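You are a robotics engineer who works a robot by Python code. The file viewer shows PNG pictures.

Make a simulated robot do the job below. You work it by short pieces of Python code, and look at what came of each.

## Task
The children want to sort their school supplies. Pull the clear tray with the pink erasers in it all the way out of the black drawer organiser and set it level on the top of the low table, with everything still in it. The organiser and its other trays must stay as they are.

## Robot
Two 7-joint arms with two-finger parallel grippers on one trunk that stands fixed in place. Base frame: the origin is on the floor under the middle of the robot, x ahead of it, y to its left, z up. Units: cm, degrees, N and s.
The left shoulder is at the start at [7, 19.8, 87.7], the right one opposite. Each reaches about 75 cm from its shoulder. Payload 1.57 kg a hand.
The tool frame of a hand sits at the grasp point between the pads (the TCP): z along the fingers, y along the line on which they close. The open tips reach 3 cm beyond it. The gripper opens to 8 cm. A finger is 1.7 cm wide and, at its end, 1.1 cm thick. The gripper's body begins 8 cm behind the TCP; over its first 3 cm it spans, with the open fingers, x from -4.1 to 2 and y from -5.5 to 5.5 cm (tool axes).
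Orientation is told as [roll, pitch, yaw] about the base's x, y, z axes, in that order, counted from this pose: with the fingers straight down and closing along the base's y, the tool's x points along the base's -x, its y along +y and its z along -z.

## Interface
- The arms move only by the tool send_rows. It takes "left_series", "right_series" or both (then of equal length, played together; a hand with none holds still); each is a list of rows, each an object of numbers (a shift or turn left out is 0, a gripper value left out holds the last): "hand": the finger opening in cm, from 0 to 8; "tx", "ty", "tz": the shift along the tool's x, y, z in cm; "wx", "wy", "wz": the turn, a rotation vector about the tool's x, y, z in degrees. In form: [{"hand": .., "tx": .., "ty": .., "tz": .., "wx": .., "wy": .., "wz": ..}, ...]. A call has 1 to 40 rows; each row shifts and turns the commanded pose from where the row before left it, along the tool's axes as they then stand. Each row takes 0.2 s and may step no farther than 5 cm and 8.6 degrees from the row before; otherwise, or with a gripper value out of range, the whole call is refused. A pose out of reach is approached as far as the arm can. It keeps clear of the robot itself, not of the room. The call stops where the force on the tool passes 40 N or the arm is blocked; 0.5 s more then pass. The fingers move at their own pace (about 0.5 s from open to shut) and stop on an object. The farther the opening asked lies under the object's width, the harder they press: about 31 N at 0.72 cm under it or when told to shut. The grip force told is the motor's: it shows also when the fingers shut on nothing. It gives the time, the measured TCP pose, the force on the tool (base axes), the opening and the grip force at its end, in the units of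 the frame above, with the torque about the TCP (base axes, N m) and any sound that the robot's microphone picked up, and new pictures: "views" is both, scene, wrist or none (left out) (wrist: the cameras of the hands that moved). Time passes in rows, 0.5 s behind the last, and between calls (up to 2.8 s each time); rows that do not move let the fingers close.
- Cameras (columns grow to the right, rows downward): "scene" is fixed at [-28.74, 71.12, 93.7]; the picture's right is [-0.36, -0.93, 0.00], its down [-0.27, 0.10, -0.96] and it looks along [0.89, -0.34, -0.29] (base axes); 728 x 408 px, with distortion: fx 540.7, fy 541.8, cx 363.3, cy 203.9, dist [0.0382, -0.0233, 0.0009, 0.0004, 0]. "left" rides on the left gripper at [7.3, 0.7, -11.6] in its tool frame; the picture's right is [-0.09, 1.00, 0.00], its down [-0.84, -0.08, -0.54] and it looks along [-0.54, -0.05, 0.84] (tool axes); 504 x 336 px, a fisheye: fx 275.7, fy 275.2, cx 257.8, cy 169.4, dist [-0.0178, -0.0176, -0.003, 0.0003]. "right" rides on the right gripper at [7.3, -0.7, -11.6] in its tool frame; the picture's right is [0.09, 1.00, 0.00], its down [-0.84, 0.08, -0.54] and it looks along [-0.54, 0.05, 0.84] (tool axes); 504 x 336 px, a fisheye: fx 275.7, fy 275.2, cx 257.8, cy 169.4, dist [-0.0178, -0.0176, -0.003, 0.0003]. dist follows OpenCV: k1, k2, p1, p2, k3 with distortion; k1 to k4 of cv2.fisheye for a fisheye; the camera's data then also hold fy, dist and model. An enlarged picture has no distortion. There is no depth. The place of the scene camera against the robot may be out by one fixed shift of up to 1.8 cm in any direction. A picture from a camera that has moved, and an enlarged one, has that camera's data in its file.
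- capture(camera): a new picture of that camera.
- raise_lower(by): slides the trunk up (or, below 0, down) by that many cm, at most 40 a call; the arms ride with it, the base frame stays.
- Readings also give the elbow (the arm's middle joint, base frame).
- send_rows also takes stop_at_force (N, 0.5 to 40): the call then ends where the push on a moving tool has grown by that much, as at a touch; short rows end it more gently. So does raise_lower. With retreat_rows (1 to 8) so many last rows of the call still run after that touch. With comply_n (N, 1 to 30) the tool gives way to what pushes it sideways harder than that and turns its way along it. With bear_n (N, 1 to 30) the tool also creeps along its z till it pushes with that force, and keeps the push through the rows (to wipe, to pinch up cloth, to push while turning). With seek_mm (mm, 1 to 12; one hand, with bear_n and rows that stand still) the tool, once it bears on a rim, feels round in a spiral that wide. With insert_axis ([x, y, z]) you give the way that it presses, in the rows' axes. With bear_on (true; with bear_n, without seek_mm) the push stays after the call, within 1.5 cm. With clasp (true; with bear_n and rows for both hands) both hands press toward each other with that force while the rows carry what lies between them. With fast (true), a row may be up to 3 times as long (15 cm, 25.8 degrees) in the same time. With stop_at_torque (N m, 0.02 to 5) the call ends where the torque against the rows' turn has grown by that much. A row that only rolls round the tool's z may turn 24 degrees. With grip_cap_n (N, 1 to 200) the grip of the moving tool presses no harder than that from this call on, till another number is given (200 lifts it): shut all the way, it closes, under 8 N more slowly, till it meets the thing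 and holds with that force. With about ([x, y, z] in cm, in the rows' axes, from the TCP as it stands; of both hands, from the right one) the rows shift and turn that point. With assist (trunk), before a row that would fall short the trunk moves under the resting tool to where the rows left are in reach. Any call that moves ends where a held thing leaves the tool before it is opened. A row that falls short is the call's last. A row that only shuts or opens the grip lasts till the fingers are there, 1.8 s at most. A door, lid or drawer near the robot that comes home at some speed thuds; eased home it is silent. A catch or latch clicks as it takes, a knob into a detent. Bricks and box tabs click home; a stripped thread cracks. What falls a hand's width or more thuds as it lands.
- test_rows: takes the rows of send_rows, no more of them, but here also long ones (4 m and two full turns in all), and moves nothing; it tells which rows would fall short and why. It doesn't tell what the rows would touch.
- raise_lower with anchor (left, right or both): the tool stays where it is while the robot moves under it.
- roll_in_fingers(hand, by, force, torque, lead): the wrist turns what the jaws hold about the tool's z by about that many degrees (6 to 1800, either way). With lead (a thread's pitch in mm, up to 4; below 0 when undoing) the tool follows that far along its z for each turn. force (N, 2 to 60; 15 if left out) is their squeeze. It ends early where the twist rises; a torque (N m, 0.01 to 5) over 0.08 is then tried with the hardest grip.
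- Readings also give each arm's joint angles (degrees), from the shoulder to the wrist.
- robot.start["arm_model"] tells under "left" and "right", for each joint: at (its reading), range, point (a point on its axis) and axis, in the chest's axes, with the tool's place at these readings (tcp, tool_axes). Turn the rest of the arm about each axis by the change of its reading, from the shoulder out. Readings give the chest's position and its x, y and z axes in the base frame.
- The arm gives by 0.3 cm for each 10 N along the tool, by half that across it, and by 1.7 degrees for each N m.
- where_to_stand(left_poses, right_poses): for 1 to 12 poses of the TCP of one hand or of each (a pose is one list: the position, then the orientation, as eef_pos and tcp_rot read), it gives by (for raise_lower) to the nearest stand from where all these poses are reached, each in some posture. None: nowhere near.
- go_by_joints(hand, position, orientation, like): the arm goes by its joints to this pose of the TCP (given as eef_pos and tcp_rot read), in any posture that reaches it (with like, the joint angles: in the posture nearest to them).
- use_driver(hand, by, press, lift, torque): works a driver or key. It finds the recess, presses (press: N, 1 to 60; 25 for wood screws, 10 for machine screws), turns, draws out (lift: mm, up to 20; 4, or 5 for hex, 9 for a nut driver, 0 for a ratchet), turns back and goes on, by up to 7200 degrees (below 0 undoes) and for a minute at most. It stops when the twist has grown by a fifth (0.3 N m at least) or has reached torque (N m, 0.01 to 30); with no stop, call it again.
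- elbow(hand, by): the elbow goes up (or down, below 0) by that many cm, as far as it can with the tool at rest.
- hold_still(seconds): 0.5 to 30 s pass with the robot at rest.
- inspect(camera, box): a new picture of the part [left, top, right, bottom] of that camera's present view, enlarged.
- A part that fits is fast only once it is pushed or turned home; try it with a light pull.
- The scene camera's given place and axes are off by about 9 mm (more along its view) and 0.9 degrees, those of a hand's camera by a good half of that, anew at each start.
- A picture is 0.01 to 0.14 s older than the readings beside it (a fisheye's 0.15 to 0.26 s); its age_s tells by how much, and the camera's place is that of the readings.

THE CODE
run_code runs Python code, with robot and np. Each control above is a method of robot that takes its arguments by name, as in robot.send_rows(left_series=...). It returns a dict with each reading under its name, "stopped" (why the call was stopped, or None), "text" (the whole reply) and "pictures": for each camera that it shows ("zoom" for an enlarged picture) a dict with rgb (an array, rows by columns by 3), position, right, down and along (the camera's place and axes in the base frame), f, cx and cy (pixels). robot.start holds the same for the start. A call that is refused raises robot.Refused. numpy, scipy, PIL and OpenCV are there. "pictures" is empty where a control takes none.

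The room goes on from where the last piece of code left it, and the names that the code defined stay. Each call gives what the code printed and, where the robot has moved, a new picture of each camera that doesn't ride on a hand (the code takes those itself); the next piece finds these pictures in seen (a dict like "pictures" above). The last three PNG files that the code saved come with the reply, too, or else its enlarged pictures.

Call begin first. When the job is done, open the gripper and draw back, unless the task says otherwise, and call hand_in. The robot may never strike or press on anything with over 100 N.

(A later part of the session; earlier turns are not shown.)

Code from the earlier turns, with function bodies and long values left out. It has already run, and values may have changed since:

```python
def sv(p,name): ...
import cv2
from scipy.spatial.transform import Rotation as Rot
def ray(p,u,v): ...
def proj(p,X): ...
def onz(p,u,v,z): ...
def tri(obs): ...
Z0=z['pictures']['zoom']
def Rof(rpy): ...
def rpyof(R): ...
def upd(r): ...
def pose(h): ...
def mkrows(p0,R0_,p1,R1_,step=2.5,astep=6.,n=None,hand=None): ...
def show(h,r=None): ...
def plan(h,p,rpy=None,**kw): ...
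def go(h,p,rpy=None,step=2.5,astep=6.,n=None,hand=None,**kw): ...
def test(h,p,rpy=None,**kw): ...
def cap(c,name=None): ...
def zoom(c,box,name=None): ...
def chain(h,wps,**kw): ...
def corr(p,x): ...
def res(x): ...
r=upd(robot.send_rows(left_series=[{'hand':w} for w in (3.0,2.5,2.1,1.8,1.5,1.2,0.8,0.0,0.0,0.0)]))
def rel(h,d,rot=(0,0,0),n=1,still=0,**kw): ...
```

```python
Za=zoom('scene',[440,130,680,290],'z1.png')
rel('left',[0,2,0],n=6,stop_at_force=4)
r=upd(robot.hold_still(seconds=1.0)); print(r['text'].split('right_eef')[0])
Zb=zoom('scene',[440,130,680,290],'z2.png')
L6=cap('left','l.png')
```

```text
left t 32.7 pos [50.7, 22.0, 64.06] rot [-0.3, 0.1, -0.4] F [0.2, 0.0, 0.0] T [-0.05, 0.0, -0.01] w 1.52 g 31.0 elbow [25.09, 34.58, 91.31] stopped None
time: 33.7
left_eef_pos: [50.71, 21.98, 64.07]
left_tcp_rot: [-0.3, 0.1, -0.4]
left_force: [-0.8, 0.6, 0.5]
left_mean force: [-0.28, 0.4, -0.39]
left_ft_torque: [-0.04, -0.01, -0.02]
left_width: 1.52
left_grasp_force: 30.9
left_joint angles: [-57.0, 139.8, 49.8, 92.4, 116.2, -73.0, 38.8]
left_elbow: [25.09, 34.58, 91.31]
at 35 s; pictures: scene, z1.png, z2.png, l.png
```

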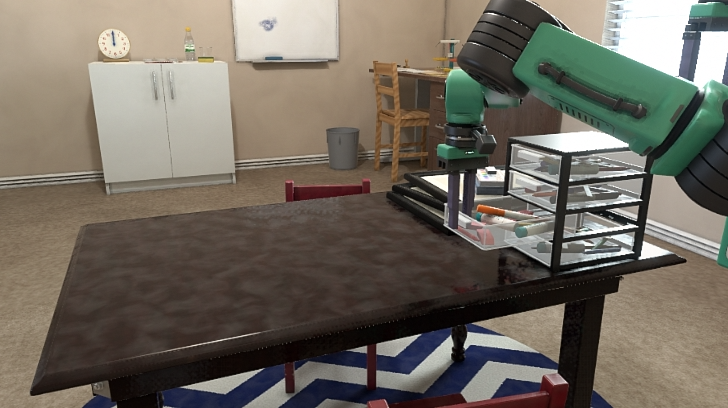

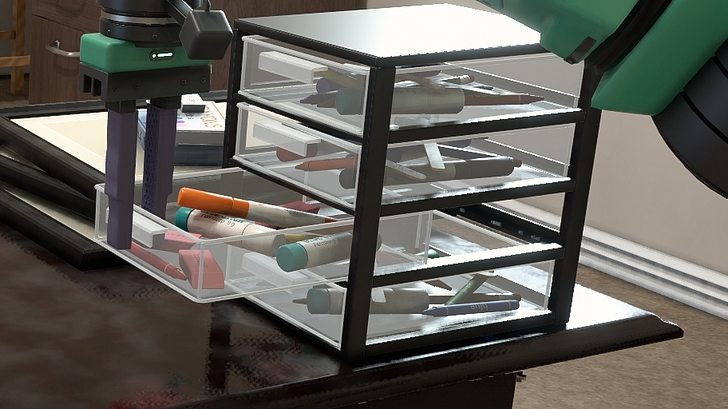

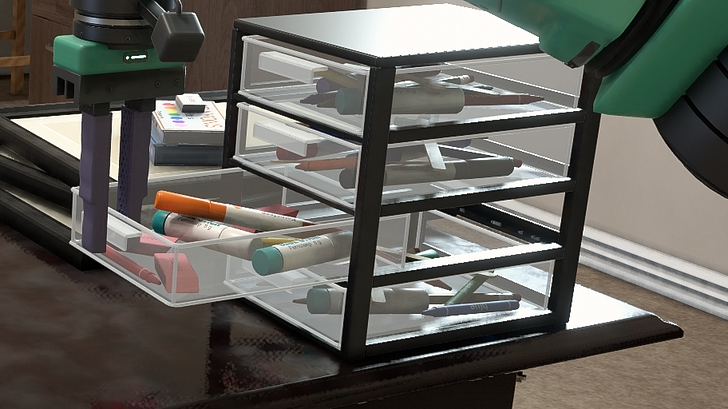

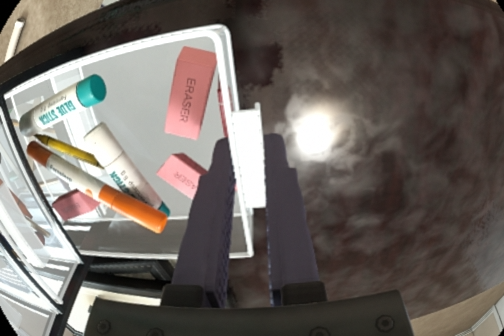

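```python
rel('left',[0.05,0,0.15],n=1,still=5)
rel('left',[0,2.5,0],n=8,stop_at_force=4)
r=upd(robot.hold_still(seconds=1.0)); print(r['text'].split('right_eef')[0])
Zb=zoom('scene',[430,130,670,290],'z2.png')
L6=cap('left','l.png')
```

```text
left t 36.6 pos [50.86, 21.95, 64.03] rot [-0.1, 0.1, -0.4] F [0.2, -0.3, -1.2] T [0.11, -0.02, 0.0] w 1.52 g 31.0 elbow [25.29, 34.14, 91.16] stopped None
   meanF [0.04, -0.2, -0.95]
left t 38.6 pos [50.82, 24.36, 64.17] rot [-0.3, 0.1, -0.4] F [0.0, -0.4, -0.5] T [-0.02, 0.06, 0.05] w 1.52 g 31.0 elbow [24.4, 35.4, 90.85] stopped None
time: 39.7
left_eef_pos: [50.9, 24.38, 64.17]
left_tcp_rot: [-0.2, 0.1, -0.4]
left_force: [-0.5, -1.1, -0.2]
left_mean force: [0.03, 0.46, -1.1]
left_ft_torque: [0.02, -0.03, 0.0]
left_width: 1.52
left_grasp_force: 30.8
left_joint angles: [-56.5, 137.3, 48.7, 91.3, 115.7, -73.8, 35.5]
left_elbow: [24.55, 35.31, 90.91]
at 40 s; pictures: scene, z2.png, l.png
```

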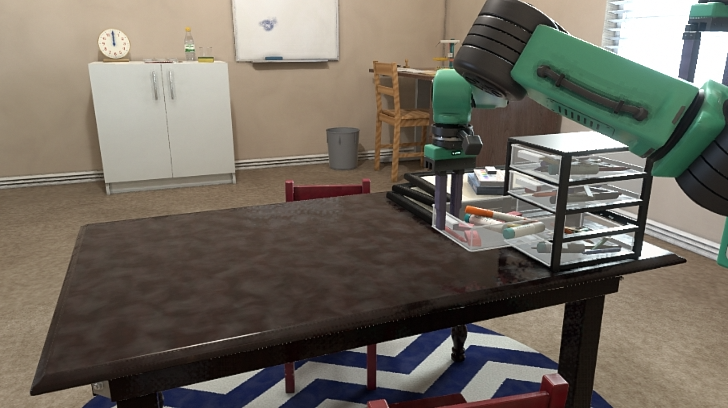

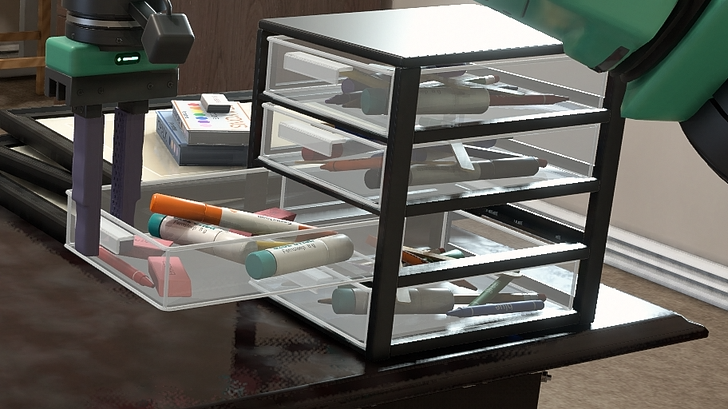

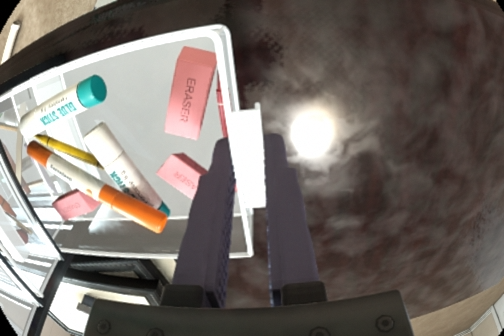

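```python
rel('left',[0,0,0],rot=(-0.7,0,0),n=2,still=5)
rel('left',[0,2.0,0],n=8,stop_at_force=3)
r=upd(robot.hold_still(seconds=1.0)); print(r['text'].split('right_eef')[0])
Zb=zoom('scene',[420,130,660,290],'z2.png')
L6=cap('left','l.png')
```

```text
left t 43.3 pos [50.7, 24.46, 64.18] rot [-0.4, 0.1, 0.0] F [0.9, 0.7, -1.9] T [0.16, 0.01, -0.03] w 1.52 g 31.5 elbow [24.55, 35.31, 90.91] stopped None
   meanF [0.21, -0.07, -1.42]
left t 45.5 pos [50.77, 26.39, 64.14] rot [-0.7, 0.0, 0.0] F [0.0, -0.1, -1.7] T [0.16, 0.02, 0.05] w 1.52 g 31.5 elbow [23.8, 35.93, 90.38] stopped None
time: 46.6
left_eef_pos: [50.79, 26.39, 64.13]
left_tcp_rot: [-0.7, 0.1, 0.0]
left_force: [0.5, -0.3, -2.9]
left_mean force: [-0.19, -0.13, -1.58]
left_ft_torque: [0.2, -0.01, -0.03]
left_width: 1.52
left_grasp_force: 31.2
left_joint angles: [-56.4, 135.3, 48.0, 89.8, 115.7, -74.5, 32.6]
left_elbow: [23.8, 35.93, 90.38]
at 47 s; pictures: scene, z2.png, l.png
```

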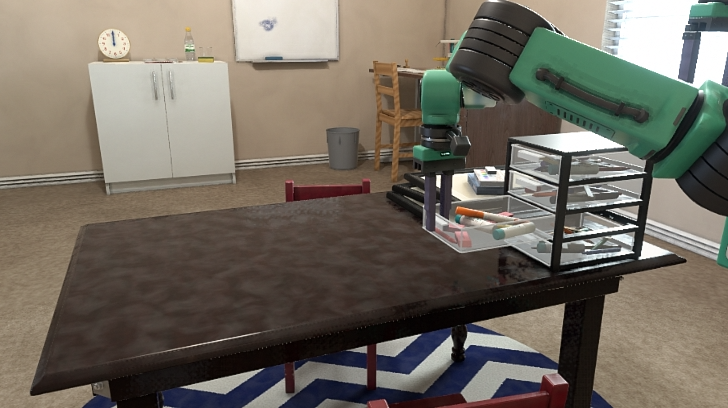

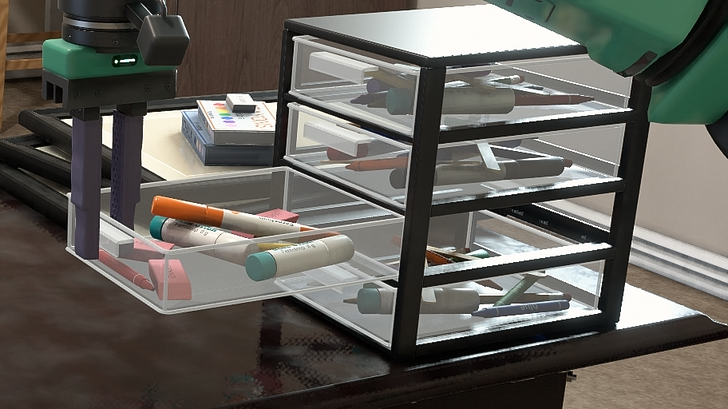

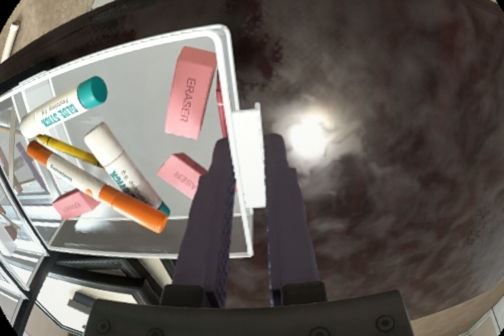

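```python
rel('left',[0,3.0,0],n=10,stop_at_force=3)
r=upd(robot.hold_still(seconds=1.0)); print(r['text'].split('right_eef')[0])
Zb=zoom('scene',[400,130,640,290],'z2.png')
L7=cap('left','l.png')
for w in ([[52,39,64,-0.7,0,0],[52,39,57,-0.7,0,0]],[[53,40,64,-0.7,0,0],[53,40,57,-0.7,0,0]]):
    print(robot.test_rows(left_series=chain('left',w,step=2))['text'])
```

```text
left t 49.1 pos [50.8, 29.49, 64.08] rot [-0.7, 0.0, 0.0] F [-0.4, -0.6, -2.0] T [0.16, 0.01, 0.02] w 1.52 g 31.0 elbow [23.37, 37.09, 90.05] stopped None
time: 50.1
left_eef_pos: [50.8, 29.48, 64.07]
left_tcp_rot: [-0.7, 0.0, 0.0]
left_force: [0.4, 0.0, -2.5]
left_mean force: [0.03, 0.21, -1.69]
left_ft_torque: [0.18, 0.0, -0.01]
left_width: 1.52
left_grasp_force: 31.5
left_joint angles: [-57.4, 131.9, 48.7, 87.7, 114.0, -76.1, 28.7]
left_elbow: [23.37, 37.09, 90.05]

every row is in reach
every row is in reach
at 50 s; pictures: scene, z2.png, l.png
```

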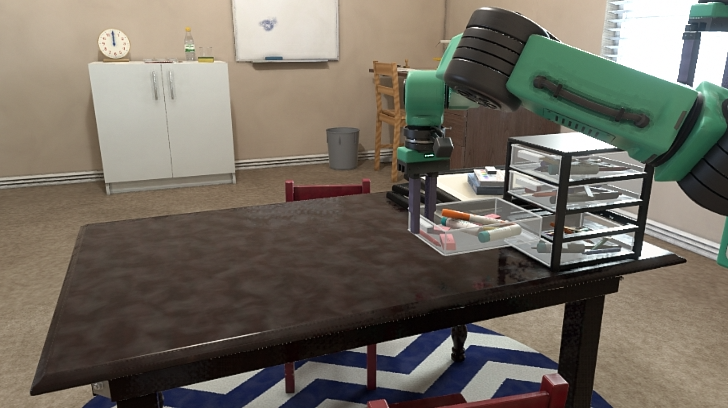

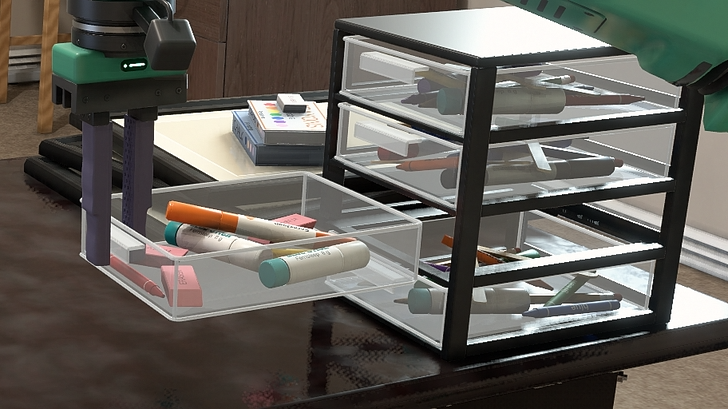

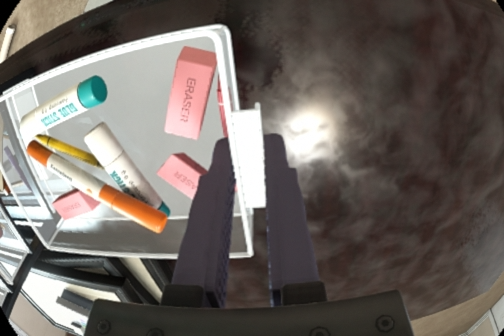

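```python
rel('left',[2.2,9.5,0],n=16)
rel('left',[0,0,-4.2],n=10,stop_at_force=3)
r=upd(robot.hold_still(seconds=1.0)); print(r['text'].split('right_eef')[0])
Zb=zoom('scene',[360,170,560,290],'z2.png')
L8=cap('left','l.png')
```

```text
left t 54.3 pos [53.07, 38.84, 64.01] rot [-0.7, 0.0, 0.0] F [-0.1, 0.6, -1.5] T [0.18, -0.02, -0.01] w 1.52 g 31.1 elbow [24.77, 36.34, 87.85] stopped None
left t 56.8 pos [53.03, 39.0, 59.86] rot [-0.8, -0.1, 0.0] F [0.4, -0.6, -1.8] T [0.2, -0.01, 0.0] w 1.52 g 31.1 elbow [25.08, 36.37, 87.01] stopped None
time: 57.8
left_eef_pos: [53.07, 39.04, 59.88]
left_tcp_rot: [-0.9, -0.2, 0.0]
left_force: [0.6, 0.9, -2.0]
left_mean force: [0.19, 0.24, -1.68]
left_ft_torque: [0.17, 0.01, 0.01]
left_width: 1.52
left_grasp_force: 30.9
left_joint angles: [-68.6, 134.2, 47.0, 64.2, 117.9, -73.4, 8.3]
left_elbow: [25.08, 36.37, 87.01]
at 58 s; pictures: scene, z2.png, l.png
```

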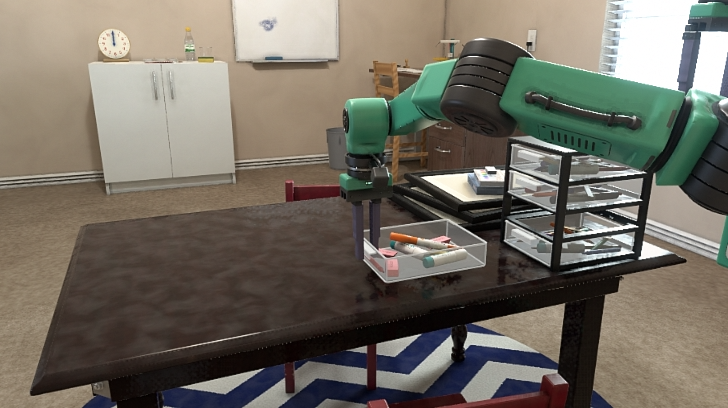

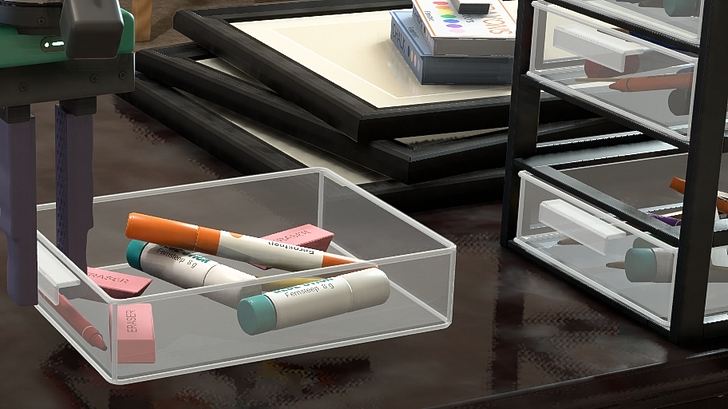

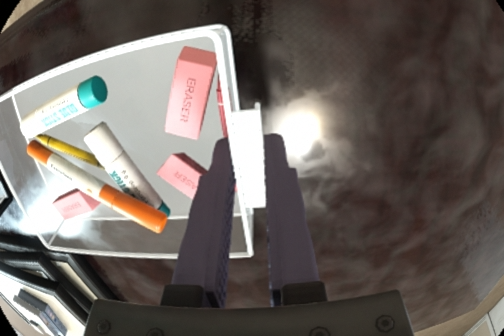

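```python
def onx(p,u,v,x):
    o,d=ray(p,u,v); return o+d*(x-o[0])/d[0]
print(onx(Zb,112,383,46),onx(Zb,449,324,46),onx(Zb,114,305,46),onx(Zb,454,247,46))
rel('left',[0,0,-3.5],n=24,stop_at_force=2.0)
r=upd(robot.hold_still(seconds=1.0)); print(r['text'].split('right_eef')[0])
Zb=zoom('scene',[340,200,520,310],'z2.png')
```

```text
[46.   38.59 55.88] [46.   19.71 56.07] [46.   38.54 59.92] [46.   19.73 60.31]
left t 60.6 pos [52.89, 38.76, 58.29] rot [-0.9, -0.1, 0.0] F [0.4, 0.3, 6.2] T [0.16, 0.0, 0.02] w 1.52 g 31.3 elbow [25.71, 35.74, 86.66] stopped stopped in row 11 (left hand): the force on the tool changed by as much as was asked; the commanded pose now lies on the row's line, as far along as the tool got
time: 61.6
left_eef_pos: [52.9, 38.78, 58.29]
left_tcp_rot: [-1.0, -0.1, 0.0]
left_force: [-1.9, -1.2, 4.3]
left_mean force: [-0.77, -0.74, 5.11]
left_ft_torque: [0.11, -0.05, -0.01]
left_width: 1.52
left_grasp_force: 30.7
left_joint angles: [-68.8, 136.4, 42.5, 63.0, 121.9, -70.3, 6.8]
left_elbow: [25.6, 35.64, 86.69]
at 62 s; pictures: scene, z2.png
```

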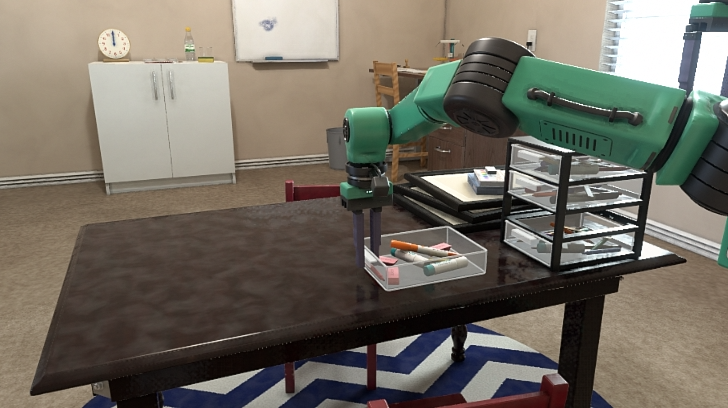

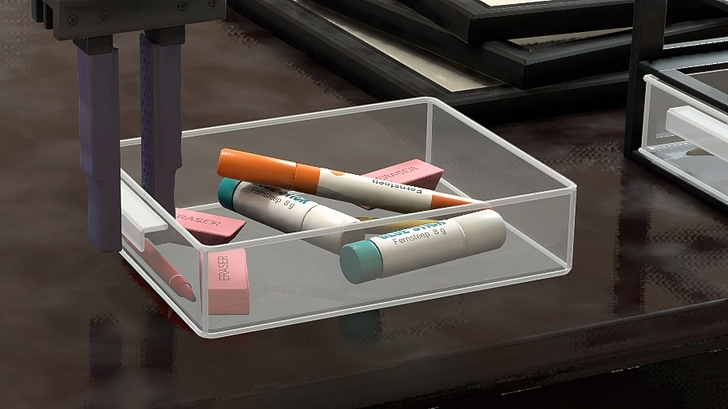

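```python
rel('left',[0,0.05,0.08],rot=(0.8,0,0),n=4,still=5)
```

```text
left t 63.5 pos [52.93, 38.79, 58.3] rot [-0.4, 0.0, -0.2] F [-1.0, -2.0, 3.1] T [0.08, -0.12, 0.01] w 1.52 g 31.0 elbow [25.81, 35.65, 86.9] stopped None
   meanF [-0.96, -1.53, 3.49]
at 64 s; pictures: scene
```

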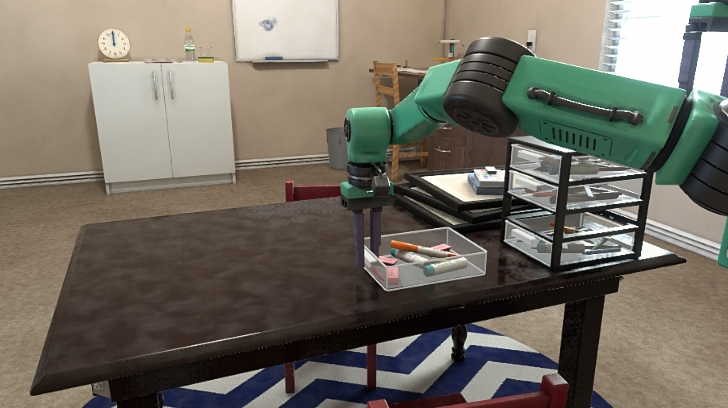

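```python
rel('left',[0,0,0.04],rot=(0.5,0,0),n=3,still=5)
r=upd(robot.send_rows(left_series=[{'hand':w} for w in (1.1,1.1,1.45,1.45,1.8,2.2,2.6,3.0,3.4,3.4,3.4)]));print(r['text'].split('right_eef')[0]); print([k for k in r if 'sound' in k])
Zb=zoom('scene',[340,200,520,310],'z2.png')
L9=cap('left','l.png')
```

```text
left t 65.2 pos [52.91, 38.8, 58.3] rot [-0.2, -0.1, -0.2] F [-0.3, 0.7, 3.1] T [-0.15, 0.03, 0.02] w 1.52 g 30.6 elbow [25.5, 35.36, 86.79] stopped None
   meanF [-0.07, -0.49, 3.33]
time: 68.6
left_eef_pos: [52.93, 38.81, 58.32]
left_tcp_rot: [-0.2, -0.1, -0.2]
left_force: [0.1, -0.4, -0.5]
left_mean force: [0.47, 0.05, 1.44]
left_ft_torque: [0.03, 0.02, -0.02]
left_width: 3.37
left_grasp_force: 0.0
left_joint angles: [-68.0, 136.4, 41.8, 64.3, 121.1, -69.9, 7.7]
left_elbow: [25.77, 35.54, 86.79]

[]
at 69 s; pictures: scene, z2.png, l.png
```

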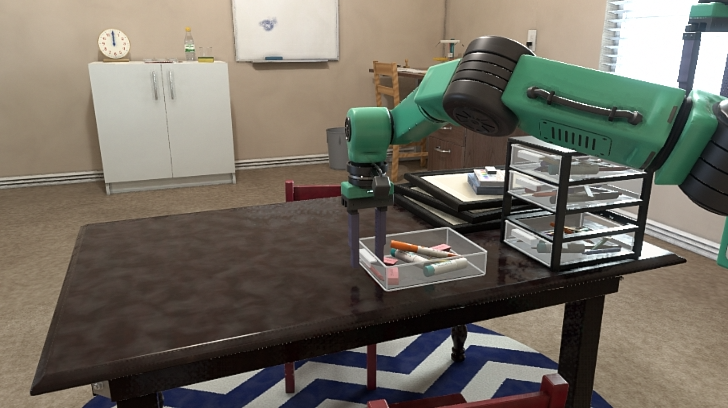

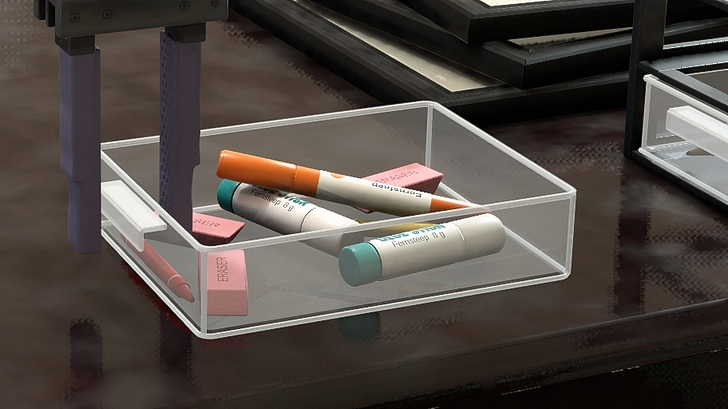

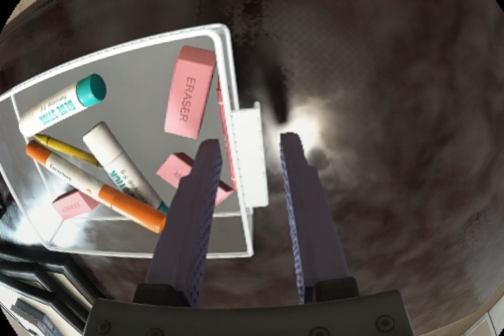

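```python
rel('left',[0,0,6],n=8,stop_at_force=4)
go('left',[49,36,76],[0,0,0],hand=8)
robot.hold_still(seconds=0.5)
Lf=zoom('left',[60,20,320,280],'z1.png')
go('left',[36,43,84],[0,0,0])
upd(robot.raise_lower(by=6))
upd(robot.hold_still(seconds=2)); show('left'); show('right')
Zf=zoom('scene',[430,110,690,290],'z2.png')
Zg=zoom('scene',[340,200,520,310],'z3.png')
a=cv2.cvtColor(np.asarray(Z0['rgb']).astype(np.uint8),cv2.COLOR_RGB2GRAY).astype(np.float32)
b=cv2.cvtColor(np.asarray(Zf['rgb']).astype(np.uint8),cv2.COLOR_RGB2GRAY).astype(np.float32)
for n,(x0,y0,x1,y1) in dict(tray1=(255,75,370,150),tray2=(250,140,365,215),tray4=(300,300,520,350),frame=(520,90,590,330)).items():
    m=cv2.matchTemplate(b[y0-10:y1+10,x0-10:x1+10],a[y0:y1,x0:x1],cv2.TM_CCOEFF_NORMED)
    _,v,_,loc=cv2.minMaxLoc(m);print(n,round(v,2),loc[0]-10,loc[1]-10)
```

```text
left t 71.4 pos [53.05, 38.87, 64.52] rot [0.6, 0.1, -0.2] F [0.1, -0.9, 0.5] T [-0.04, 0.01, -0.01] w 3.37 g 0.1 elbow [24.8, 35.46, 89.39] stopped None
left t 73.1 pos [48.89, 36.1, 75.9] rot [0.1, -0.2, -0.1] F [-0.3, -0.3, 1.0] T [0.02, 0.04, -0.02] w 7.99 g 0.0 elbow [20.23, 37.3, 94.28] stopped None
left t 75.6 pos [36.03, 42.87, 84.03] rot [-0.5, 0.3, 0.2] F [0.7, 0.5, -0.2] T [-0.01, 0.01, -0.01] w 7.99 g 0.2 elbow [9.66, 41.83, 93.49] stopped None
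left t 78.9 pos [36.04, 42.79, 90.02] rot [-0.5, 0.3, 0.2] F [-0.8, -1.1, 0.3] T [0.01, -0.03, -0.05] w 7.99 g 0.0 elbow [9.57, 41.67, 99.4] stopped None
right t 78.9 pos [33.0, -9.84, 91.85] rot [0.1, -0.4, 0.0] F [-0.2, 0.8, 0.2] T [0.01, 0.0, -0.02] w 8.01 g 0.0 elbow [22.63, -32.76, 102.14] stopped None
tray1 1.0 0 0
tray2 0.9 0 0
tray4 0.93 0 0
frame 1.0 0 0
at 79 s; pictures: scene, z1.png, z2.png, z3.png
```

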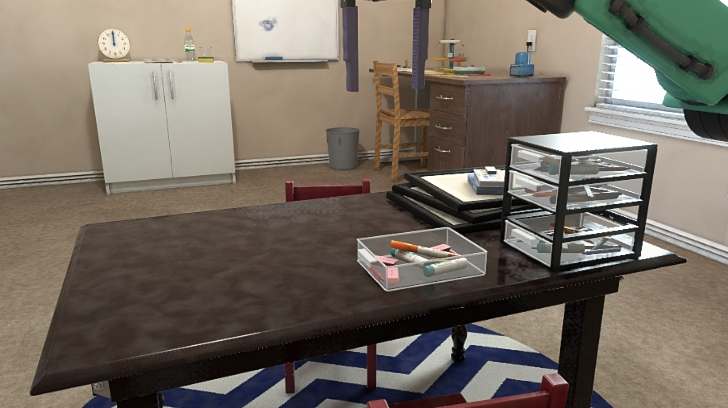

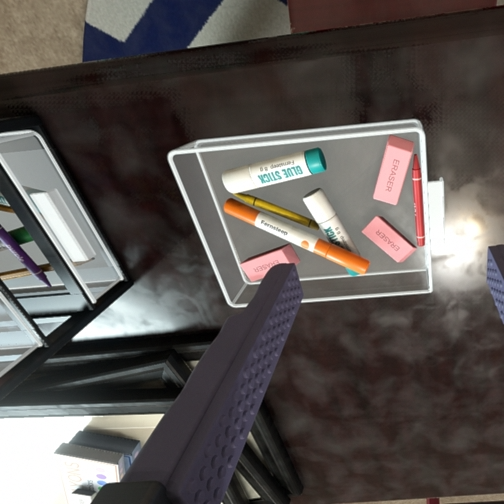

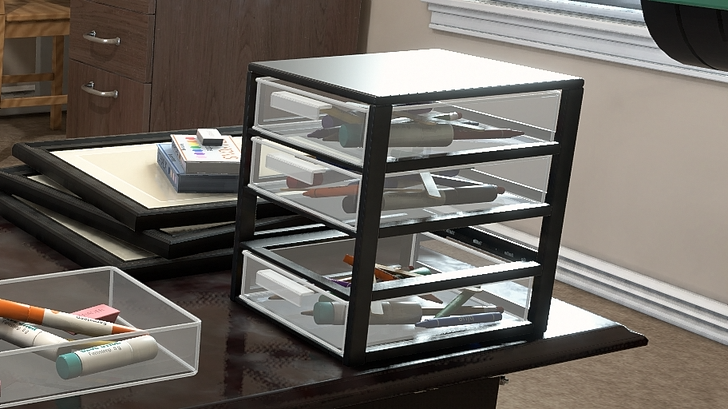

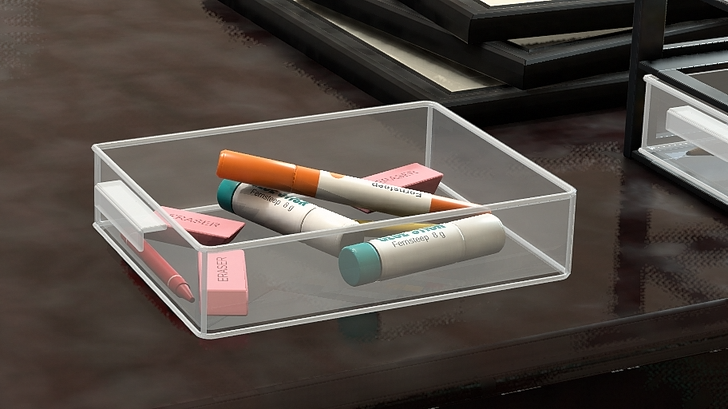

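Request:
hand_in()

```text
Handed in.
```

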